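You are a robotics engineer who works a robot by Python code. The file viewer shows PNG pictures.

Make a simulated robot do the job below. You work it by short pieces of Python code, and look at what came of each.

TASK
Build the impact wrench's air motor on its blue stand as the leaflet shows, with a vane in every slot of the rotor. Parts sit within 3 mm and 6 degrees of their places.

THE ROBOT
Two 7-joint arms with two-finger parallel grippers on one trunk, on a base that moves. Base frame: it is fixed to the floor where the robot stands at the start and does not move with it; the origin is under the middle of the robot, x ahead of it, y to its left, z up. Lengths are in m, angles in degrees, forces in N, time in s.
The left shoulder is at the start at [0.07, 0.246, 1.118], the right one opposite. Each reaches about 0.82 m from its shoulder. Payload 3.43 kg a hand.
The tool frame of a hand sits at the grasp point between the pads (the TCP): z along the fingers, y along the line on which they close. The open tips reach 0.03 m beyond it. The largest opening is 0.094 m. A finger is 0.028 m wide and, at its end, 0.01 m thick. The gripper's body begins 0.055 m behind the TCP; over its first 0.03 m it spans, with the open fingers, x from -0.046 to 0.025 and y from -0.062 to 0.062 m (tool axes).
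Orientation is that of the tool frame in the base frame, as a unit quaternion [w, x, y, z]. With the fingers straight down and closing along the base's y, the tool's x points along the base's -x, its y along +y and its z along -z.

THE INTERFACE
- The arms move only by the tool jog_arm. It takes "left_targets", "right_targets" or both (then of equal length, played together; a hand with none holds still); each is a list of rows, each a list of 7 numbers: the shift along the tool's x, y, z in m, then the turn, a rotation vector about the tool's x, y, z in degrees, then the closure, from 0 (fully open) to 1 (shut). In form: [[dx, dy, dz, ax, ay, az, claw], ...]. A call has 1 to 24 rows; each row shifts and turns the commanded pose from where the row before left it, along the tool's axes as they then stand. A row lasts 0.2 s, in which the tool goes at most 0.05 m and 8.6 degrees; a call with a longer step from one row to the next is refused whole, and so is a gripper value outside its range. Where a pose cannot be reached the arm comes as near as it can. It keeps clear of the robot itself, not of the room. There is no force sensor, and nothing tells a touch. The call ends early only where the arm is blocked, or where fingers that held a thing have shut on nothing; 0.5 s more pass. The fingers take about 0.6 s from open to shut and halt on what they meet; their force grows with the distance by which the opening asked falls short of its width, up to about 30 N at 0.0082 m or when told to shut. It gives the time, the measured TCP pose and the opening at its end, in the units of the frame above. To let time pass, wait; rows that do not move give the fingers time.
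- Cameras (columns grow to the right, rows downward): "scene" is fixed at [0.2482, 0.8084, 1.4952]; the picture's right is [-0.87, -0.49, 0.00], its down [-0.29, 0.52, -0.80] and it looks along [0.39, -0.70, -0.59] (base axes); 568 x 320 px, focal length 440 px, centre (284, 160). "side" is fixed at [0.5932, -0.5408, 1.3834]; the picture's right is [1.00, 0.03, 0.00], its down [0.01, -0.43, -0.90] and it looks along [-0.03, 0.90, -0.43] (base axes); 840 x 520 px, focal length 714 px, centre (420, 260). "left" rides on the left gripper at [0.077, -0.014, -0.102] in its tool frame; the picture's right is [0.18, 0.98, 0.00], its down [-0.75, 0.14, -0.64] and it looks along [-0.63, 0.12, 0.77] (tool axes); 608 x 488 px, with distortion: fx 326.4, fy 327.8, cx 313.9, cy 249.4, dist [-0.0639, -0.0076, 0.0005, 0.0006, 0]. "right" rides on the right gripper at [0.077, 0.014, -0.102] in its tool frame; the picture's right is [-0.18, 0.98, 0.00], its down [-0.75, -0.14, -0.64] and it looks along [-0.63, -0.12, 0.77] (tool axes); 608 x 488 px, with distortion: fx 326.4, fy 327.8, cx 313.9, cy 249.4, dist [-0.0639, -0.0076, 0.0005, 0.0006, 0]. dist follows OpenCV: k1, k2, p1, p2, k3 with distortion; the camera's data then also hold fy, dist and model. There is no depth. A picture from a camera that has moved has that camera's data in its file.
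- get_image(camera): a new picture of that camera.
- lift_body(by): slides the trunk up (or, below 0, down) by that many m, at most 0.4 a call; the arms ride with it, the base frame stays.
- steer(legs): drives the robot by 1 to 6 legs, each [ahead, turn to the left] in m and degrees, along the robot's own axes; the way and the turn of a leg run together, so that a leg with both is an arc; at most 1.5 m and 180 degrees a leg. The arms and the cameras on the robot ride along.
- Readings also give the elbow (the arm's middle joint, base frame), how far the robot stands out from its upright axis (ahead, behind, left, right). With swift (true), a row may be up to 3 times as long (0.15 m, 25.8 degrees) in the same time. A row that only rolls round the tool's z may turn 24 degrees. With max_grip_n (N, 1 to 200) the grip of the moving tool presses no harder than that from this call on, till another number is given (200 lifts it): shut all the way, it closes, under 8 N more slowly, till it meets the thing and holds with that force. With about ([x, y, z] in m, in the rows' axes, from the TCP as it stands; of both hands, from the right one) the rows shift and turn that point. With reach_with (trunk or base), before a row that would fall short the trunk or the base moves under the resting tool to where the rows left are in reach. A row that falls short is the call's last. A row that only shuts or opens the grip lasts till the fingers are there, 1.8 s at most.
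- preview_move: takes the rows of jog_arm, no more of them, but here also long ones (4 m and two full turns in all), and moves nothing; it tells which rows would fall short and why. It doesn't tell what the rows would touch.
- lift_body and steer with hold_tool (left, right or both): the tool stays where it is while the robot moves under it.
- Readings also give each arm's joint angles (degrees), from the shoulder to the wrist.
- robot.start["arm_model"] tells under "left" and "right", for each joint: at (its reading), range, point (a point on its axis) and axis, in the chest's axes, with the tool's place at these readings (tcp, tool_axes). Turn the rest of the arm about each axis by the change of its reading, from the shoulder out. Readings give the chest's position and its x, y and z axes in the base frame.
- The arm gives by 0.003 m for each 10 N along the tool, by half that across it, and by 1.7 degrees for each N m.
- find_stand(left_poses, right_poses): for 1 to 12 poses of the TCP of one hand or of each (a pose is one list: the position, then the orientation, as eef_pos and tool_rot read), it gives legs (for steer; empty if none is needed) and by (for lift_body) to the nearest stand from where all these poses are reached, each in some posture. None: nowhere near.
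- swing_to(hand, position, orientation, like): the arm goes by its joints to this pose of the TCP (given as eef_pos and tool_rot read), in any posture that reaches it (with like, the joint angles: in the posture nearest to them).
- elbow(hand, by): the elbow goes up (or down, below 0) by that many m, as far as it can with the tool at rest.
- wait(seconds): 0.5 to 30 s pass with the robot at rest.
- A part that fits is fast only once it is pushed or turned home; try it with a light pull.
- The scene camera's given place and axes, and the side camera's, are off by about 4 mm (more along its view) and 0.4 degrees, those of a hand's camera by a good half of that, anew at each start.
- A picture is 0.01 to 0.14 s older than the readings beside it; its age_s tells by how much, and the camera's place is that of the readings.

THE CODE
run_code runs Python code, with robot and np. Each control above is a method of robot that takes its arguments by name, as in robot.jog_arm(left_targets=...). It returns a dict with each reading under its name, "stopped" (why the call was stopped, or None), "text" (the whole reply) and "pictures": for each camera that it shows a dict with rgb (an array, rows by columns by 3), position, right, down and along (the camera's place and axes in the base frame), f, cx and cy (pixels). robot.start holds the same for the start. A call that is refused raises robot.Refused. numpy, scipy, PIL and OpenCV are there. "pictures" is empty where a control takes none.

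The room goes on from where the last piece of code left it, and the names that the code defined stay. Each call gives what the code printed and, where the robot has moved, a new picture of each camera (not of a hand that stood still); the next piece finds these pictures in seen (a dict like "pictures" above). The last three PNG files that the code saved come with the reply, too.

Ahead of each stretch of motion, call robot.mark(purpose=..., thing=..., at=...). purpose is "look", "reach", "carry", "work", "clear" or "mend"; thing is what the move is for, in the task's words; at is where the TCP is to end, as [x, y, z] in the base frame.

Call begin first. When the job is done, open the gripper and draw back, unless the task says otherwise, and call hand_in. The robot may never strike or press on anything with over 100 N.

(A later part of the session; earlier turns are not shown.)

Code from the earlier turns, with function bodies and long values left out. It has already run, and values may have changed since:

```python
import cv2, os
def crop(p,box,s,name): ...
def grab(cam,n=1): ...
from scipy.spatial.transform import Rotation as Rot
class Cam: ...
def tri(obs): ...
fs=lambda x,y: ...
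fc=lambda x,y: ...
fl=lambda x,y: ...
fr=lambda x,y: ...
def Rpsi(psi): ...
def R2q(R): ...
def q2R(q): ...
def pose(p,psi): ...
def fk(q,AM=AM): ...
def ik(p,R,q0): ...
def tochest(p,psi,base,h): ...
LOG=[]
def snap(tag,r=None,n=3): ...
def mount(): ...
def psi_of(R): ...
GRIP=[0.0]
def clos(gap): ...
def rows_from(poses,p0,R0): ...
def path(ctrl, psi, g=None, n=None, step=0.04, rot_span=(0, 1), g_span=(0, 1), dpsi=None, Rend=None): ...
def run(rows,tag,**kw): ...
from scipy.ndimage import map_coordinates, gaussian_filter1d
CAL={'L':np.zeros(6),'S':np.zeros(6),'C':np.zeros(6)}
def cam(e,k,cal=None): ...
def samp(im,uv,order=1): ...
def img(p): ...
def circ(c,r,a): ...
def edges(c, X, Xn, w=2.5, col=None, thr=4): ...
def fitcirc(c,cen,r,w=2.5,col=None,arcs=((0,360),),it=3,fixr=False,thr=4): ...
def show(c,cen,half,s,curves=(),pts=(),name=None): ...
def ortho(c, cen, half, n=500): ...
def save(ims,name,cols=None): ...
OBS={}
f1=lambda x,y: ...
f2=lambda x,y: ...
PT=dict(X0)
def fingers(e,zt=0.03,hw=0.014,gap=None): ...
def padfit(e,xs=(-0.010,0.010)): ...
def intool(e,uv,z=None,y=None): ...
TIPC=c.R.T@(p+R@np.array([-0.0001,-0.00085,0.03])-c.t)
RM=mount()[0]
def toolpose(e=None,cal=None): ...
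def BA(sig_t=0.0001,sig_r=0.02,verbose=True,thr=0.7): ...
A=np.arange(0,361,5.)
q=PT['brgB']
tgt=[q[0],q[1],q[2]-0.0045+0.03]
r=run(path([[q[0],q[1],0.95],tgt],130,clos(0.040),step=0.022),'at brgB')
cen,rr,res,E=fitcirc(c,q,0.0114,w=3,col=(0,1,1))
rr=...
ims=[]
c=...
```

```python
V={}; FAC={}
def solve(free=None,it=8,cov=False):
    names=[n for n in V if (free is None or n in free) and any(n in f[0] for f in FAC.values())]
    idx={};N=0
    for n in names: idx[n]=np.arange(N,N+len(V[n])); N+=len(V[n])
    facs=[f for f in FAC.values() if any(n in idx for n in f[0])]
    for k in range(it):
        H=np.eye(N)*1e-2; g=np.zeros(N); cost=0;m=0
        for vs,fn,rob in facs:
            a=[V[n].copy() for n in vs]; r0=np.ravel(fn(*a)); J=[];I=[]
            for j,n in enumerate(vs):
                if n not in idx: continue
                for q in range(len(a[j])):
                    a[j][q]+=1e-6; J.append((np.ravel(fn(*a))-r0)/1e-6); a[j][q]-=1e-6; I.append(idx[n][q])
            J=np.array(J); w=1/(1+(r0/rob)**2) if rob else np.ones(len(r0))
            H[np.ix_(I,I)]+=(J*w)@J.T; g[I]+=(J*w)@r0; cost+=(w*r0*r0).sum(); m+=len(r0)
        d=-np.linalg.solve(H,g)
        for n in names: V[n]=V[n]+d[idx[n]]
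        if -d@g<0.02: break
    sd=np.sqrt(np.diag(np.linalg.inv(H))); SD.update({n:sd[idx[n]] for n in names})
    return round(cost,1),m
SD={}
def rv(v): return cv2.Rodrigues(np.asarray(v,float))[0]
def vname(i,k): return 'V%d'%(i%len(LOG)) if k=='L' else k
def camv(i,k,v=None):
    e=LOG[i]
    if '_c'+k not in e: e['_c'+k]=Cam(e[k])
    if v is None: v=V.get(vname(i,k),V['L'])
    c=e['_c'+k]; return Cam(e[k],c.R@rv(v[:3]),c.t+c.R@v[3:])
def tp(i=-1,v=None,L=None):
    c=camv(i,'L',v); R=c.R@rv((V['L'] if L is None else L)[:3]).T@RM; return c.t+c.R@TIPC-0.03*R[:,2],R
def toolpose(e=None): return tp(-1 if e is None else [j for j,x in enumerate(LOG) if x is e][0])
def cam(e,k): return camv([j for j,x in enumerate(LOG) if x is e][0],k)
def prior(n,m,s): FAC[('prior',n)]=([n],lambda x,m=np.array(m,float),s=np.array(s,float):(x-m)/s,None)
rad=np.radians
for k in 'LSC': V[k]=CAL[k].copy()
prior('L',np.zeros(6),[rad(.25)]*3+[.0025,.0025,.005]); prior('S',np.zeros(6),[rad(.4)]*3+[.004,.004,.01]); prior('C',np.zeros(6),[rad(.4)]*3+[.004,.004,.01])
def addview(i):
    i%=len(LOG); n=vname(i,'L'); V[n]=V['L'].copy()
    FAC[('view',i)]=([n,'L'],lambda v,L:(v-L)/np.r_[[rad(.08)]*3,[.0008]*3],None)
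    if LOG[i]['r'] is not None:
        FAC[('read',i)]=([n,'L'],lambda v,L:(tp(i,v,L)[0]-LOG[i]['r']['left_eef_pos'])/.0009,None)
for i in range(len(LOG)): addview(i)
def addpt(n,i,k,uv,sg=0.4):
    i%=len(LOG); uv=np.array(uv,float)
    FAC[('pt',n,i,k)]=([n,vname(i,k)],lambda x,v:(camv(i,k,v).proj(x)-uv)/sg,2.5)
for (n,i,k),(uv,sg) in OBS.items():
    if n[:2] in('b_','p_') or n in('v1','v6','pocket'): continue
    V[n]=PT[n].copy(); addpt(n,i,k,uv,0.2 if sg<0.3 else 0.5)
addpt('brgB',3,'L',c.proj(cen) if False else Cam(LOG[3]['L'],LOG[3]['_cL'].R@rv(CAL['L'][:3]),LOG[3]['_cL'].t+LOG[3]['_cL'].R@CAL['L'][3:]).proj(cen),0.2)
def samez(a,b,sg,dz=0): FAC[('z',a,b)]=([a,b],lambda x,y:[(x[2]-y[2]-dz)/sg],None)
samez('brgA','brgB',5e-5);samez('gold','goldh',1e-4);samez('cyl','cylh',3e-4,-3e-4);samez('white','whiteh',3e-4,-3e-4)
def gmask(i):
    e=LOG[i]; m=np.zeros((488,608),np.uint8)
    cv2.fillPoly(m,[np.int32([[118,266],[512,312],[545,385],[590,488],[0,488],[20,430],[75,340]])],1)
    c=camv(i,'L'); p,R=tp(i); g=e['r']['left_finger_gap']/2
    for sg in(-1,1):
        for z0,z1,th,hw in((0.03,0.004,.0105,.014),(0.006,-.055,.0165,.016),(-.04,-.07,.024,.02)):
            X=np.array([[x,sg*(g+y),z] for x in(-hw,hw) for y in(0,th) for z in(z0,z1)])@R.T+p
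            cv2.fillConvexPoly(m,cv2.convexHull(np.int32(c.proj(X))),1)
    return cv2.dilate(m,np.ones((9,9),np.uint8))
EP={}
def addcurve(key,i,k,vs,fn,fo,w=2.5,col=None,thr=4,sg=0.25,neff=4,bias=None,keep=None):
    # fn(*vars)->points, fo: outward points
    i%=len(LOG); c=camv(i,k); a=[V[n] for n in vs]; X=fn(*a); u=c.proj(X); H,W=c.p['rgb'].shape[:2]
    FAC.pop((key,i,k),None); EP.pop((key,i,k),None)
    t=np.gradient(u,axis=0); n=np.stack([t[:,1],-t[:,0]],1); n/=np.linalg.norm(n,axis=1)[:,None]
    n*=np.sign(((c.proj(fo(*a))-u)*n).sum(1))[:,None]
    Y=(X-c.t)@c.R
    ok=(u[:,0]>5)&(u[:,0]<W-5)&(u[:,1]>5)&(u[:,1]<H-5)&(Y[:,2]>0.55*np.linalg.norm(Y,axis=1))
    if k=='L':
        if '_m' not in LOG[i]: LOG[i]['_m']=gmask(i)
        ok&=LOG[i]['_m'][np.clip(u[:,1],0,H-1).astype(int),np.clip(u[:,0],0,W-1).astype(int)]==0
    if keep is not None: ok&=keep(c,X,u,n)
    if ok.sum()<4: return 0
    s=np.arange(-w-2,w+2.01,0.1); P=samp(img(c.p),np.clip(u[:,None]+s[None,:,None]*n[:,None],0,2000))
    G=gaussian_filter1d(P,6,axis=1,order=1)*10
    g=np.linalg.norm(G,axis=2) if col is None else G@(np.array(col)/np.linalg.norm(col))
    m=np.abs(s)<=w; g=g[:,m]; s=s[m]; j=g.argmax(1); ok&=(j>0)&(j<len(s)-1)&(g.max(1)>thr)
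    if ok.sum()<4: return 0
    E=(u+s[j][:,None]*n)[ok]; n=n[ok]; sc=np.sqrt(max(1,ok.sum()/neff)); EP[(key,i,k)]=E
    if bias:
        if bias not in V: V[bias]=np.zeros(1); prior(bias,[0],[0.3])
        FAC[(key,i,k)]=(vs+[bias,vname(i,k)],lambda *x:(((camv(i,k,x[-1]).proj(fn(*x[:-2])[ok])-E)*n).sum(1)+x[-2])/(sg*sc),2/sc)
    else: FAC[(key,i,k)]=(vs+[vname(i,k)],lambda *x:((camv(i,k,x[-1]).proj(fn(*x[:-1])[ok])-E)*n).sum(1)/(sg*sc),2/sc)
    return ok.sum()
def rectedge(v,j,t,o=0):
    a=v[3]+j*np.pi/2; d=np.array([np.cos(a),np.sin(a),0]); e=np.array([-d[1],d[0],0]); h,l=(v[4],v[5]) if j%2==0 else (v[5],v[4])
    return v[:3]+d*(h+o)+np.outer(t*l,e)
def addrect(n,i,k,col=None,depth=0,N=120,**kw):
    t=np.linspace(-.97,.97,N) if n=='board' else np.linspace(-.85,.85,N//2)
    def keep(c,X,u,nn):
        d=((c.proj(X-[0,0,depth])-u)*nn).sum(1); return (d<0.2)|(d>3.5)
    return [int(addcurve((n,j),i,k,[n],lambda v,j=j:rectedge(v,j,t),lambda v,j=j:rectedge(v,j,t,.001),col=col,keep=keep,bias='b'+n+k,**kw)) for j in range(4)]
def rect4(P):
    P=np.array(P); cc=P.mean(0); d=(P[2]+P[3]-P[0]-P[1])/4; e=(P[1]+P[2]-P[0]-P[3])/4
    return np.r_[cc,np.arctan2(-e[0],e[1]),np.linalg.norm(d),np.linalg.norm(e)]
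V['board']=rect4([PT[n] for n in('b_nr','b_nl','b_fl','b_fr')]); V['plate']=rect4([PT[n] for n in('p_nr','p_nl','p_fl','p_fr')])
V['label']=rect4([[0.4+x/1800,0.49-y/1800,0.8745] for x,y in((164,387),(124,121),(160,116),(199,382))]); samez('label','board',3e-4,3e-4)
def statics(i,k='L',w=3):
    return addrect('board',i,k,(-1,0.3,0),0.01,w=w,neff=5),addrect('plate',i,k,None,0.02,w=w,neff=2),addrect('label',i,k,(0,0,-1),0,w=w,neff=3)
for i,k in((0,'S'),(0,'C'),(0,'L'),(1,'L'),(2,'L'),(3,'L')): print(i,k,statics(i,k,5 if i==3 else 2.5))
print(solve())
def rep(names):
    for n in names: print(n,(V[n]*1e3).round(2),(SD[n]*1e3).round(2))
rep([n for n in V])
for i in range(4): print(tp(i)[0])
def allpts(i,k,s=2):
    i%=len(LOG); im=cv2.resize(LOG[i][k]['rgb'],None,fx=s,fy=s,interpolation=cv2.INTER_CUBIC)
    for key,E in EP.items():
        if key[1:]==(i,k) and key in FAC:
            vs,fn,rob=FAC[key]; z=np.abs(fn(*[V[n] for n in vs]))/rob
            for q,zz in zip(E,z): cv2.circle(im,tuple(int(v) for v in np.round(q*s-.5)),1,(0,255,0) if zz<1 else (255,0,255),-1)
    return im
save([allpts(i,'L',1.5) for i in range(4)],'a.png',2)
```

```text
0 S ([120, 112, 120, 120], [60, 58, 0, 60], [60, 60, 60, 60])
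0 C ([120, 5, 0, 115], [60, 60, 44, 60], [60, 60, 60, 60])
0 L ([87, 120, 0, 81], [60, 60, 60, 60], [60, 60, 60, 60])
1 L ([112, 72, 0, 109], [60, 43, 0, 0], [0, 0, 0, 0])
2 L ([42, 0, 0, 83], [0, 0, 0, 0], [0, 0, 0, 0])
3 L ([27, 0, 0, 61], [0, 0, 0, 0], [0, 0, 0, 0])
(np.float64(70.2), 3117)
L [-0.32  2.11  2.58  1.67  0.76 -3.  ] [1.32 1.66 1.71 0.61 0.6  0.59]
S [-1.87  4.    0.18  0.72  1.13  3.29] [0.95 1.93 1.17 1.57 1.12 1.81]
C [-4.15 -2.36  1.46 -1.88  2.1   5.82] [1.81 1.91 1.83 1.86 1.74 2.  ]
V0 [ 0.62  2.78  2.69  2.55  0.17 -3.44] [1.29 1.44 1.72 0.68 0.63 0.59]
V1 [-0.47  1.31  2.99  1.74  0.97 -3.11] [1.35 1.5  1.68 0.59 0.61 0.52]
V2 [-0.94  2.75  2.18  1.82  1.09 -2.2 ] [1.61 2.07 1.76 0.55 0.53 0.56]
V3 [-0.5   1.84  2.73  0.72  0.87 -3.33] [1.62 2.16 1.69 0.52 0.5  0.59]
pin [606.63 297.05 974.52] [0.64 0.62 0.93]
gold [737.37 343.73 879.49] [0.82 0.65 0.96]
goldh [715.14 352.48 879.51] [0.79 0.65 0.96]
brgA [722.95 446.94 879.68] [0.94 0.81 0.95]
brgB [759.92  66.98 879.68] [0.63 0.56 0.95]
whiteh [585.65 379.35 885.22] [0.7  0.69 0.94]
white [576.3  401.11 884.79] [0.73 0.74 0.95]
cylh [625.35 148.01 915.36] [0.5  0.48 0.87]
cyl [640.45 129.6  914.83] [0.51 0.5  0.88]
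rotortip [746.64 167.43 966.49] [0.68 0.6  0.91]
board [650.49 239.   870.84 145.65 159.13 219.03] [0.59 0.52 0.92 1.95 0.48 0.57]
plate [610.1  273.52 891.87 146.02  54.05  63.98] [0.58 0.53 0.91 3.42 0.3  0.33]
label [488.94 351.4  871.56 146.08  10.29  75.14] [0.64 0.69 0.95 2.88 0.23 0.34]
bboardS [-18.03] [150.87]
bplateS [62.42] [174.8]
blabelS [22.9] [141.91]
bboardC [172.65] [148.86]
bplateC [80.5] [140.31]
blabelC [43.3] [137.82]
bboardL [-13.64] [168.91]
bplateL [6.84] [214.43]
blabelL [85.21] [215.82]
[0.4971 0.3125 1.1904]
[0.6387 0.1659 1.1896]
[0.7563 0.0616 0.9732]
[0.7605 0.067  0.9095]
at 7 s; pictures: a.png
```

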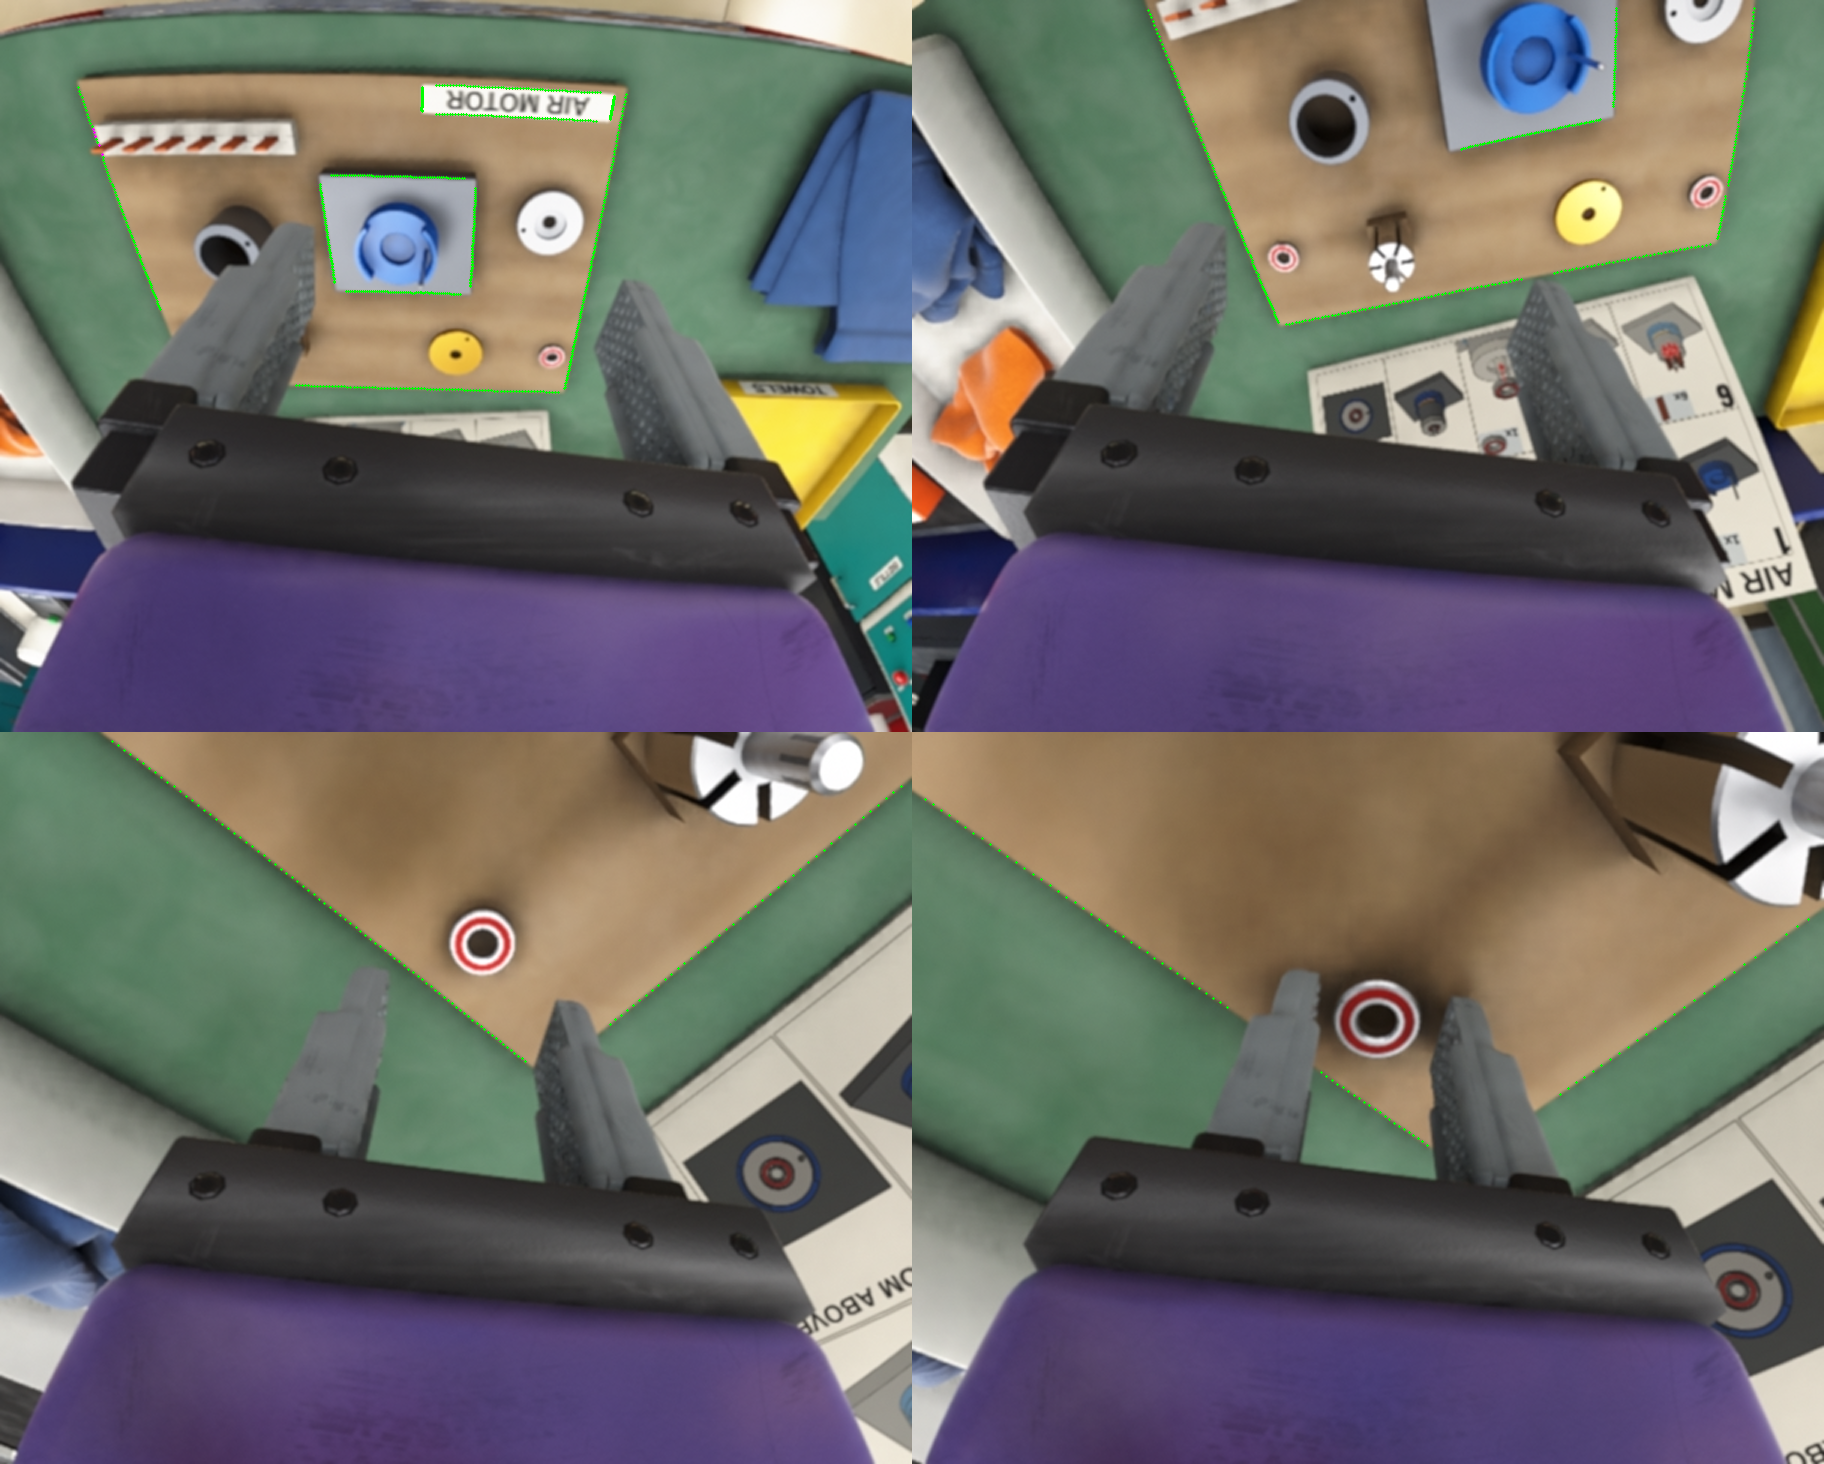

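```python
def addtoolcurve(key,i,k,X,Xo,**kw):
    i%=len(LOG)
    def W(v,L,X): p,R=tp(i,v,L); return X@R.T+p
    return addcurve(key,i,k,[vname(i,'L'),'L'],lambda v,L:W(v,L,X),lambda v,L:W(v,L,Xo),**kw)
def addfingers(i,k='S',w=3):
    p,R=tp(i); o=(camv(i,k).t-p)@R; g=LOG[i]['r']['left_finger_gap']/2+0.0004; sg=-np.sign(o[1]); sx=np.sign(o[0])
    X=np.stack([np.linspace(-.012,.012,20),np.full(20,sg*g),np.full(20,.03)],1)
    # keep the part that the near finger does not hide
    xs=X[:,0]+(o[0]-X[:,0])*2*g/abs(o[1]); X=X[np.abs(xs)>0.018]
    n=[]
    if len(X)>4: n.append(addtoolcurve('ftip',i,k,X,X+[0,0,.001],w=w,neff=1,sg=0.3))
    z=np.linspace(.008,.028,16)
    if abs(o[0]/o[1])>0.3:
        X=np.stack([np.full(16,-sx*0.0137),np.full(16,sg*g),z],1)
        if abs(-sx*0.0137+o[0]*2*g/abs(o[1]))>0.019: n.append(addtoolcurve('fs1',i,k,X,X-[sx*.001,0,0],w=w,neff=1,sg=0.3))
        X=np.stack([np.full(16,sx*0.0137),np.full(16,-sg*g),z],1)
        if abs(sx*0.0137-o[0]*2*g/abs(o[1]))>0.019: n.append(addtoolcurve('fs2',i,k,X,X+[sx*.001,0,0],w=w,neff=1,sg=0.3))
    return n
for i in range(3): print(addfingers(i))
# rotor top: centre, angle; shape: slot half width, slot inner radius, outer radius of the flat
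c3=camv(3,'L'); c2=camv(2,'L')
f3=lambda x,y:np.array([400+x/6,y/6])
for a,b in (((1078,228),(1117,36)),((1067,353),(1121,88)),((1102,422),(1134,108)),((1188,463),(1172,127))):
    print(tri([(c3,f3(*a)),(c2,f2(*b))]))
print(solve()); rep(['brgB','board','V3']); print(tp(3)[0])
save([ortho(camv(i,k),[*V['rotortip'][:2],0.933],0.025,450) for i,k in((1,'L'),(2,'L'),(3,'L'),(0,'S'))],'a.png')
ims=[]
for i,k in ((1,'S'),(2,'S'),(3,'S'),(3,'C')):
    e=LOG[i]; c=cam(e,k); cs=fingers(e); ims.append(show(c,np.mean(cs,(0,1)),40,9,cs,[E for key,E in EP.items() if key[1:]==(i,k)]))
save(ims,'b.png',2)
```

```text
[]
[np.int64(10)]
[np.int64(20), np.int64(16), np.int64(16)]
(array([0.7416, 0.1608, 0.9334]), [array([ 0.7, -1.3]), array([-0.3,  0.9])])
(array([0.747 , 0.1597, 0.9319]), [array([ 0.2, -0.3]), array([-0.1,  0.2])])
(array([0.749 , 0.1592, 0.9342]), [array([ 0.6, -0.9]), array([-0.3,  0.6])])
(array([0.7539, 0.1626, 0.9328]), [array([ 0.1, -0.1]), array([-0. ,  0.1])])
(np.float64(76.0), 3179)
brgB [759.63  67.26 880.34] [0.54 0.51 0.7 ]
board [650.27 239.01 871.48 145.44 158.95 218.65] [0.55 0.52 0.68 1.88 0.38 0.42]
V3 [-0.75  2.19  2.99  0.69  0.87 -3.54] [1.6  2.11 1.63 0.52 0.49 0.57]
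[0.7605 0.067  0.9097]
at 7 s; pictures: a.png, b.png
```

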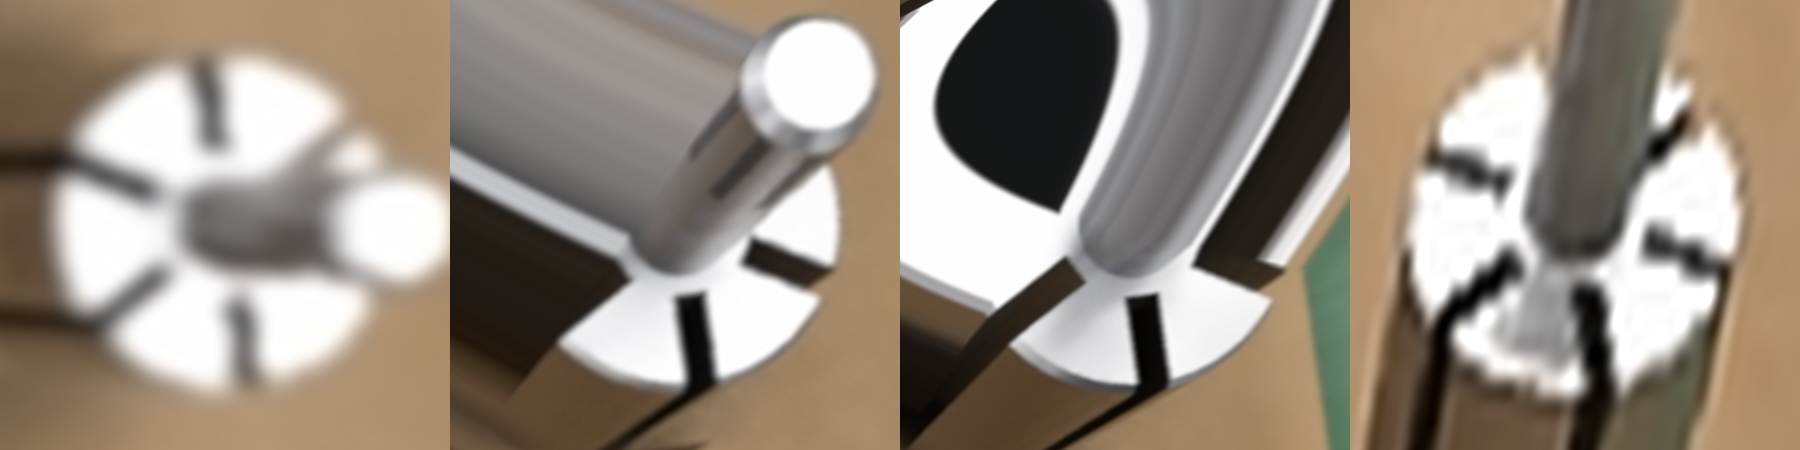

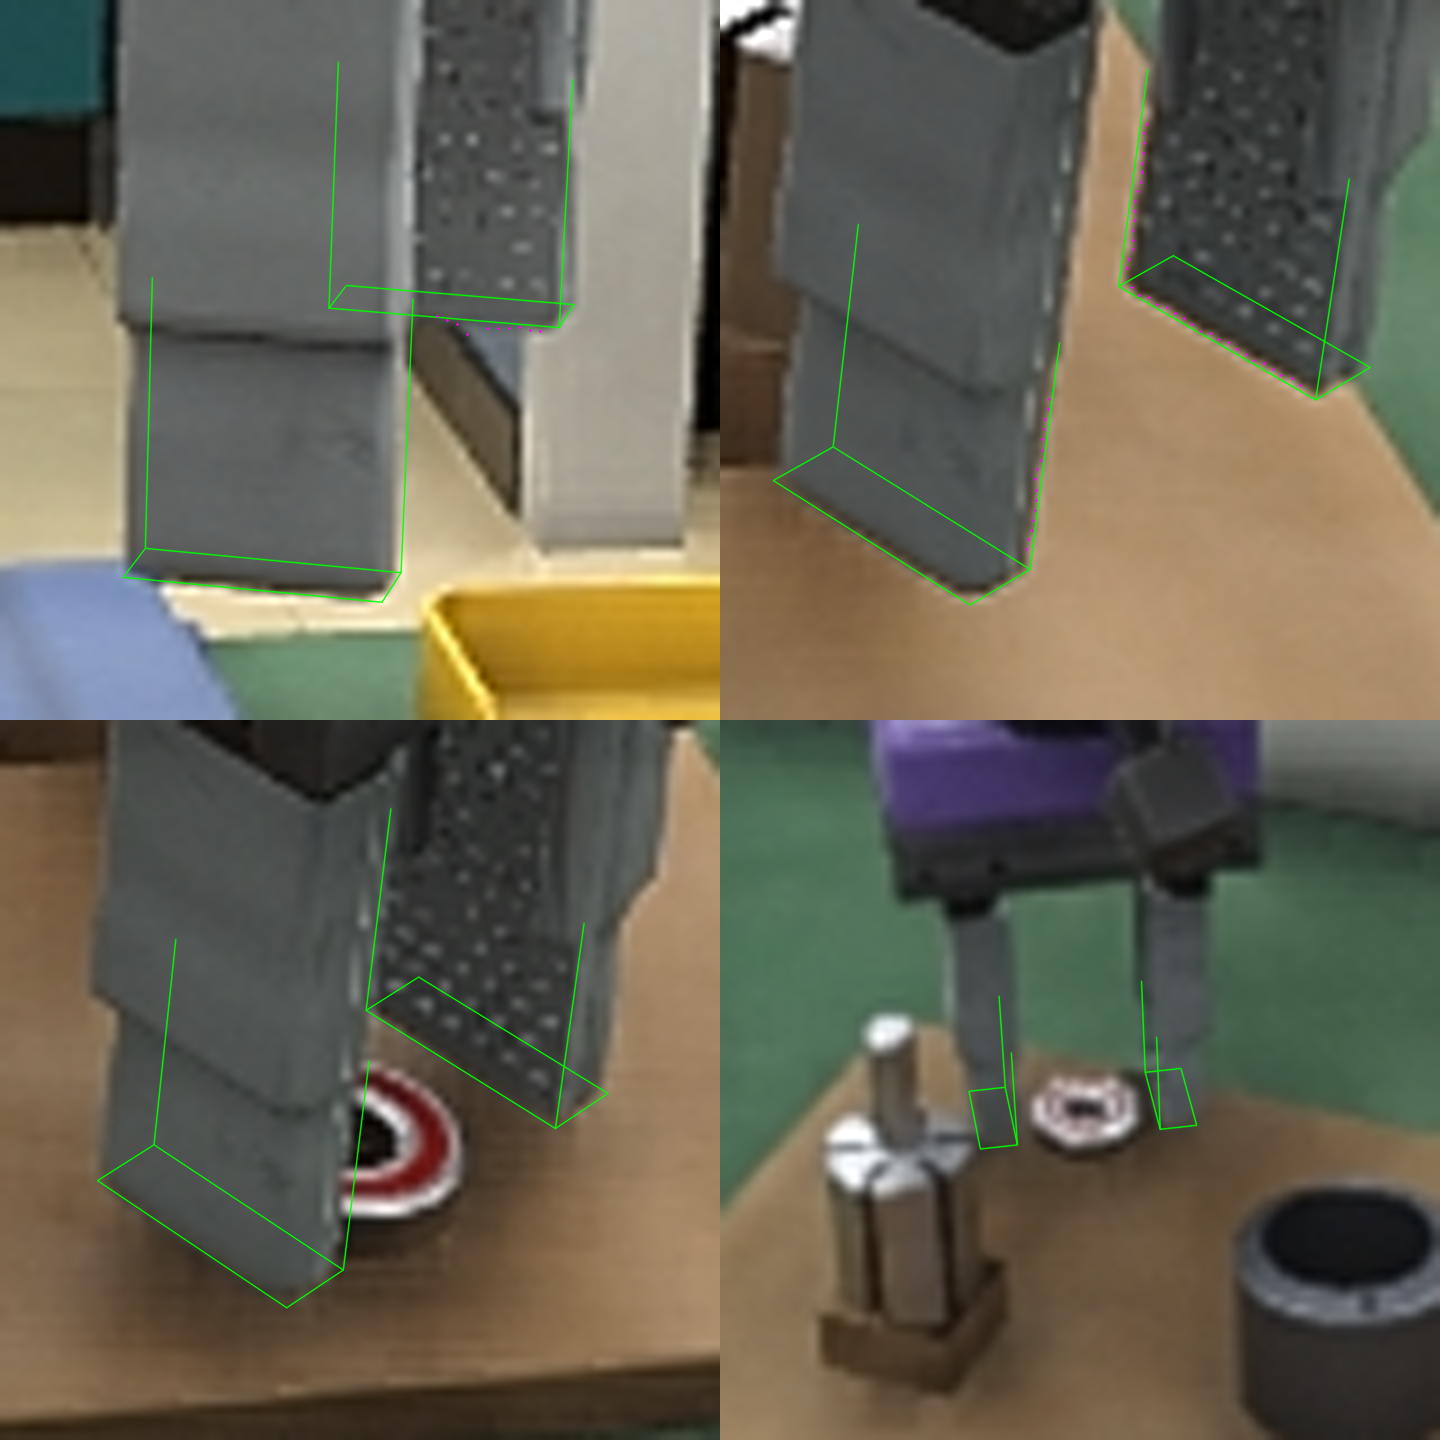

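```python
def run(rows,tag,fit=True,**kw):
    p,R=tp(-1)
    for w in rows: p=p+R@np.array(w[:3]); R=R@rv(rad(w[3:6]))
    r=robot.jog_arm(left_targets=rows,**kw); GRIP[0]=rows[-1][6]
    e=snap(tag,r); e['rows']=rows; addview(-1)
    if fit:
        n=vname(-1,'L'); statics(-1,w=5); solve([n]); statics(-1,w=2.5); solve([n])
    print('aim',(p*1e3).round(2),'psi %.2f'%psi_of(R),np.degrees(R[:2,2]).round(2)); status(); print('   stopped',r['stopped'],'t',r['clock'],'read',r['left_eef_pos'],'gap',r['left_finger_gap'],'q',r['left_joint angles'],'chest z',r['chest position'][2])
    return r
def status(i=-1):
    p,R=tp(i); print(i%len(LOG),LOG[i]['tag'],'est',(p*1e3).round(2),'psi %.2f'%psi_of(R),'tilt',np.degrees(R[:2,2]).round(2))
def griprow(g): return [[0.,0.,0.,0.,0.,0.,float(g)]]
# rotor model
V['rotor']=np.r_[V['rotortip'][:2],0.933,rad(-82)]; V['rsh']=np.array([0.0017,0.0078,0.0180]); prior('rsh',V['rsh'],[.001]*3)
def slotedge(v,sh,j,sg,o=0,t=np.linspace(.009,.017,14)):
    a=v[3]+j*np.pi/3; d=np.array([np.cos(a),np.sin(a),0]); e=np.array([-d[1],d[0],0]); return v[:3]+np.outer(t,d)+sg*(sh[0]+o)*e
def slotend(v,sh,j,o=0):
    a=v[3]+j*np.pi/3; d=np.array([np.cos(a),np.sin(a),0]); e=np.array([-d[1],d[0],0]); return v[:3]+np.outer(np.linspace(-.0008,.0008,6),e)+(sh[1]+o)*d
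def hidden_by_post(c,X,q,z1,r):
    # is the sight line from X to the camera cut by an upright post at q up to z1
    f=np.linspace(0,1,30)[None,:,None]*((z1-X[:,2])/(c.t[2]-X[:,2]))[:,None,None]; Y=X[:,None]+f*(c.t-X)[:,None]
    return (np.linalg.norm(Y[...,:2]-np.array(q)[:2],axis=2)<r).any(1)
def addrotor(n,i,k='L',w=2.5,slots=range(6),hide=None):
    keep=lambda c,X,u,nn:~hidden_by_post(c,X,V[n],V[n][2]+.035,.0065)&(True if hide is None else ~hide(c,X,u)); N=0
    for j in range(6):
        if j in slots:
            for sg in(-1,1): N+=addcurve((n,j,sg),i,k,[n,'rsh'],lambda v,s,j=j,sg=sg:slotedge(v,s,j,sg),lambda v,s,j=j,sg=sg:slotedge(v,s,j,sg,.001),w=w,col=(1,1,1),thr=10,keep=keep,neff=1.5,bias='brot'+k)
            N+=addcurve((n,j,0),i,k,[n,'rsh'],lambda v,s,j=j:slotend(v,s,j),lambda v,s,j=j:slotend(v,s,j,-.001),w=w,col=(1,1,1),thr=10,keep=keep,neff=0.7,bias='brot'+k)
    return N
for it in range(2):
    print([addrotor('rotor',i,w=(2,3,5)[i-1] if it==0 else 2) for i in (1,2,3)]); solve(['rotor','rsh','V2','V3','brotL'])
FAC['rotaxis']=(['rotor','rotortip'],lambda a,b:(a[:2]-b[:2])/0.00015,None)
print(addfingers(3)); print(solve()); rep(['brgB','board','rotor','rsh','brotL','rotortip']); status(2); status(3)
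q=V['brgB']; tgt=[q[0],q[1],q[2]-0.0047+0.03]
robot.mark(purpose="reach",thing="rear bearing",at=tgt)
rows=path([tgt],130,n=2)+griprow(1)
r=run(rows,'grip brgB',max_grip_n=15)
```

```text
[np.int64(157), np.int64(76), np.int64(80)]
[np.int64(161), np.int64(83), np.int64(82)]
[np.int64(12)]
(np.float64(97.6), 3523)
brgB [759.65  67.25 880.17] [0.53 0.5  0.63]
board [650.4  239.   871.33 145.43 158.9  218.6 ] [0.54 0.52 0.63 1.87 0.33 0.38]
rotor [  746.71   167.41   933.11 -1426.23] [0.54 0.48 0.65 3.29]
rsh [ 1.87  7.89 18.  ] [0.03 0.06 1.  ]
brotL [-278.28] [72.94]
rotortip [746.6  167.47 966.6 ] [0.55 0.49 0.64]
2 above brgB est [756.2   61.68 973.25] psi 129.84 tilt [-0.16 -0.02]
3 at brgB est [760.26  67.16 909.78] psi 130.33 tilt [ 0.4  -0.18]
aim [759.65  67.25 905.47] psi 130.00 [0. 0.]
4 grip brgB est [760.77  66.93 905.77] psi 129.86 tilt [-0.36 -0.04]
   stopped None t 8.8 read [0.7611, 0.0672, 0.9069] gap 0.0269 q [110.1, 1.8, 2.5, 56.1, 13.7, -63.7, -16.8] chest z 1.1963
at 9 s; pictures: scene, left, side
```

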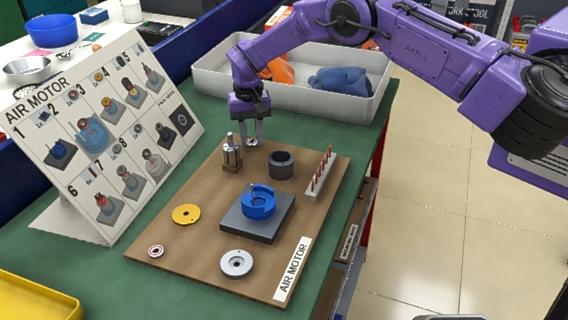

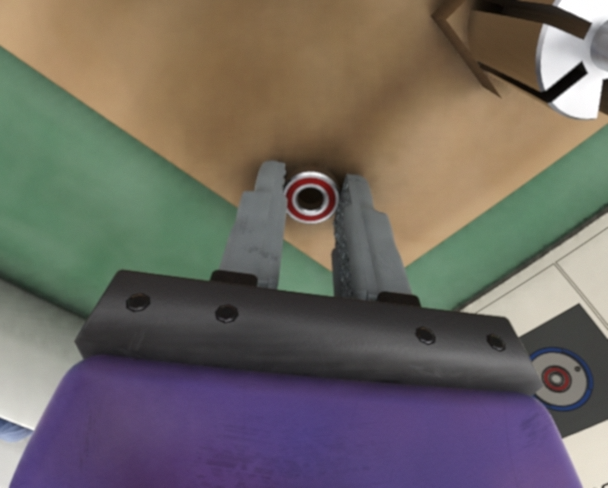

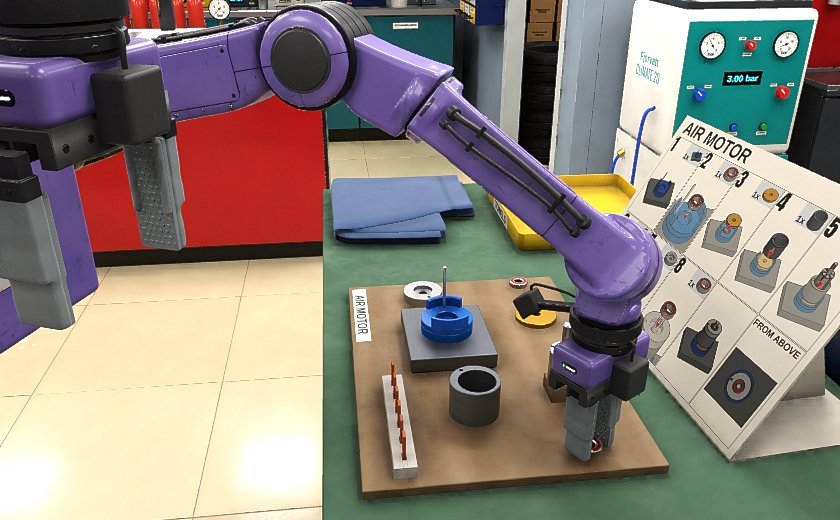

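```python
print(addrotor('rotor',4,w=4),addfingers(4)); solve(['V4']); addrotor('rotor',4); print(solve()); status()
c=camv(4,'L'); cen,rr,res,E=fitcirc(c,V['brgB'],0.0114,w=3,col=(0,1,1)); p,R=tp(); HB=R.T@(cen-p); print(cen,rr,res,len(E),'in hand',HB)
CH0=[3]
def cmdpose(lam=0.8,verbose=False):
    # the commanded pose: chain of rows, fitted to the measured poses
    ps=[];Rs=[];ws=[]
    for i in range(CH0[0],len(LOG)):
        if LOG[i].get('contact'): continue
        p,R=tp(i); dp=np.zeros(3); dR=np.eye(3)
        for e in LOG[i+1:]:
            for w in e.get('rows',[]): dp=dp+dR@np.array(w[:3]); dR=dR@rv(rad(w[3:6]))
        ps.append((p,dR.T@dp)); Rs.append(R@dR); ws.append(lam**(len(LOG)-1-i))
    R=Rot.from_matrix(np.array(Rs)).mean(ws).as_matrix(); P=np.array([a+R@b for a,b in ps]); p=np.average(P,0,ws)
    if verbose:
        for a,b in zip(P[-12:],Rs[-12:]): print('  dev',((a-p)*1e3).round(2),Rot.from_matrix(b@R.T).as_rotvec(degrees=True).round(2))
    return p,R
from scipy.special import comb
def path(ctrl,psi,g=None,n=None,step=0.04,rot_span=(0,1),g_span=(0,1),dpsi=None,Rend=None,start=None,ease=0.8):
    p0,R0,g0=start or (*cmdpose(),GRIP[0]); P=np.array([p0]+[np.array(c,float) for c in ctrl])
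    u=np.linspace(0,1,400); k=len(P)-1
    B=sum(comb(k,i)*(u**i*(1-u)**(k-i))[:,None]*P[i] for i in range(k+1))
    s=np.r_[0,np.cumsum(np.linalg.norm(np.diff(B,axis=0),axis=1))]
    return follow(B,s,p0,R0,g0,psi,g,n,step,rot_span,g_span,dpsi,Rend,ease)
def follow(B,s,p0,R0,g0,psi,g,n,step,rot_span,g_span,dpsi,Rend,ease):
    ps0=psi_of(R0)
    d=(psi-ps0+180)%360-180
    dpsi=d if dpsi is None else d+360*round((dpsi-d)/360)
    R1=Rpsi(psi) if Rend is None else Rend
    t0=Rot.from_matrix(R0@Rpsi(ps0).T).as_rotvec(); t1=Rot.from_matrix(R1@Rpsi(ps0+dpsi).T).as_rotvec()
    g=g0 if g is None else g
    for m in range(n or 1,60):
        t=np.arange(1,m+1)/m; w=(1-ease)*t+ease*(3*t**2-2*t**3); poses=[]
        for wi in w:
            p=np.array([np.interp(wi*s[-1],s,B[:,j]) for j in range(3)])
            wr=np.clip((wi-rot_span[0])/(rot_span[1]-rot_span[0]),0,1); wg=np.clip((wi-g_span[0])/(g_span[1]-g_span[0]),0,1)
            poses.append((p,rv(t0*(1-wr)+t1*wr)@Rpsi(ps0+dpsi*wr),float(g0+(g-g0)*wg)))
        rows=rows_from(poses,p0,R0); A_=np.array(rows)
        if np.linalg.norm(A_[:,:3],axis=1).max()<=step and np.linalg.norm(A_[:,3:6],axis=1).max()<=MAXROT[0]: END[:]=poses[-1]; LAST[:]=poses; return rows
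    raise Exception('too long')
END=[];LAST=[];MAXROT=[8.5]
def arch(tgt,psi,z_up,z_down,z_top,g=None,step=0.045,dpsi=None,start=None,g_span=None,Rend=None,ease=0.8,n=None):
    # straight up to z_up, a rounded arch through z_top, straight down from z_down
    p0,R0,g0=start or (*cmdpose(),GRIP[0]); tgt=np.array(tgt,float); z_up=max(z_up,p0[2]); z_down=max(z_down,tgt[2])
    d=tgt[:2]-p0[:2]; L=np.linalg.norm(d); d/=L; h=min(0.05,L/2); u=np.linspace(0,1,100)[:,None]
    Q=lambda a,b,c:(1-u)**2*np.array(a)+2*u*(1-u)*np.array(b)+u**2*np.array(c)
    B=np.vstack([p0,Q([*p0[:2],z_up],[*p0[:2],z_top],[*(p0[:2]+d*h),z_top]),Q([*(tgt[:2]-d*h),z_top],[*tgt[:2],z_top],[*tgt[:2],z_down]),tgt])
    s=np.r_[0,np.cumsum(np.linalg.norm(np.diff(B,axis=0),axis=1))]; span=(s[1]/s[-1],s[-2]/s[-1])
    return follow(B,s,p0,R0,g0,psi,g,n,step,span,g_span or span,dpsi,Rend,ease)
tgt=[*V['plate'][:2],0.958]
robot.mark(purpose="carry",thing="rear bearing",at=tgt)
rows=arch(tgt,98.3,0.975,0.99,1.02); print(len(rows),robot.preview_move(left_targets=rows)['text'])
r=run(rows,'brgB over pocket')
crop(LOG[-1]['L'],(160,40,460,300),5,'a.png'); crop(LOG[-1]['S'],(390,250,510,380),9,'b.png')
```

```text
36 [np.int64(9)]
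(np.float64(113.4), 3710)
4 grip brgB est [760.    67.43 906.81] psi 129.89 tilt [-0.34 -0.05]
[0.7606 0.0666 0.8799] 0.011701800164047758 0.04373134659108914 87 in hand [-0.0011  0.      0.0269]
13 every row is in reach
aim [610.72 273.72 958.97] psi 98.25 [-0.15 -0.02]
5 brgB over pocket est [ 744.05   86.46 1010.22] psi 124.59 tilt [-0.07  0.13]
   stopped stopped in row 5 (left hand): the held thing left the tool; the commanded pose is now the measured one t 10.6 read [0.7441, 0.0865, 1.0097] gap 0.0 q [127.2, 4.5, 3.1, 68.5, 12.8, -69.2, -20.0] chest z 1.1963
at 11 s; pictures: scene, left, side, a.png, b.png
```

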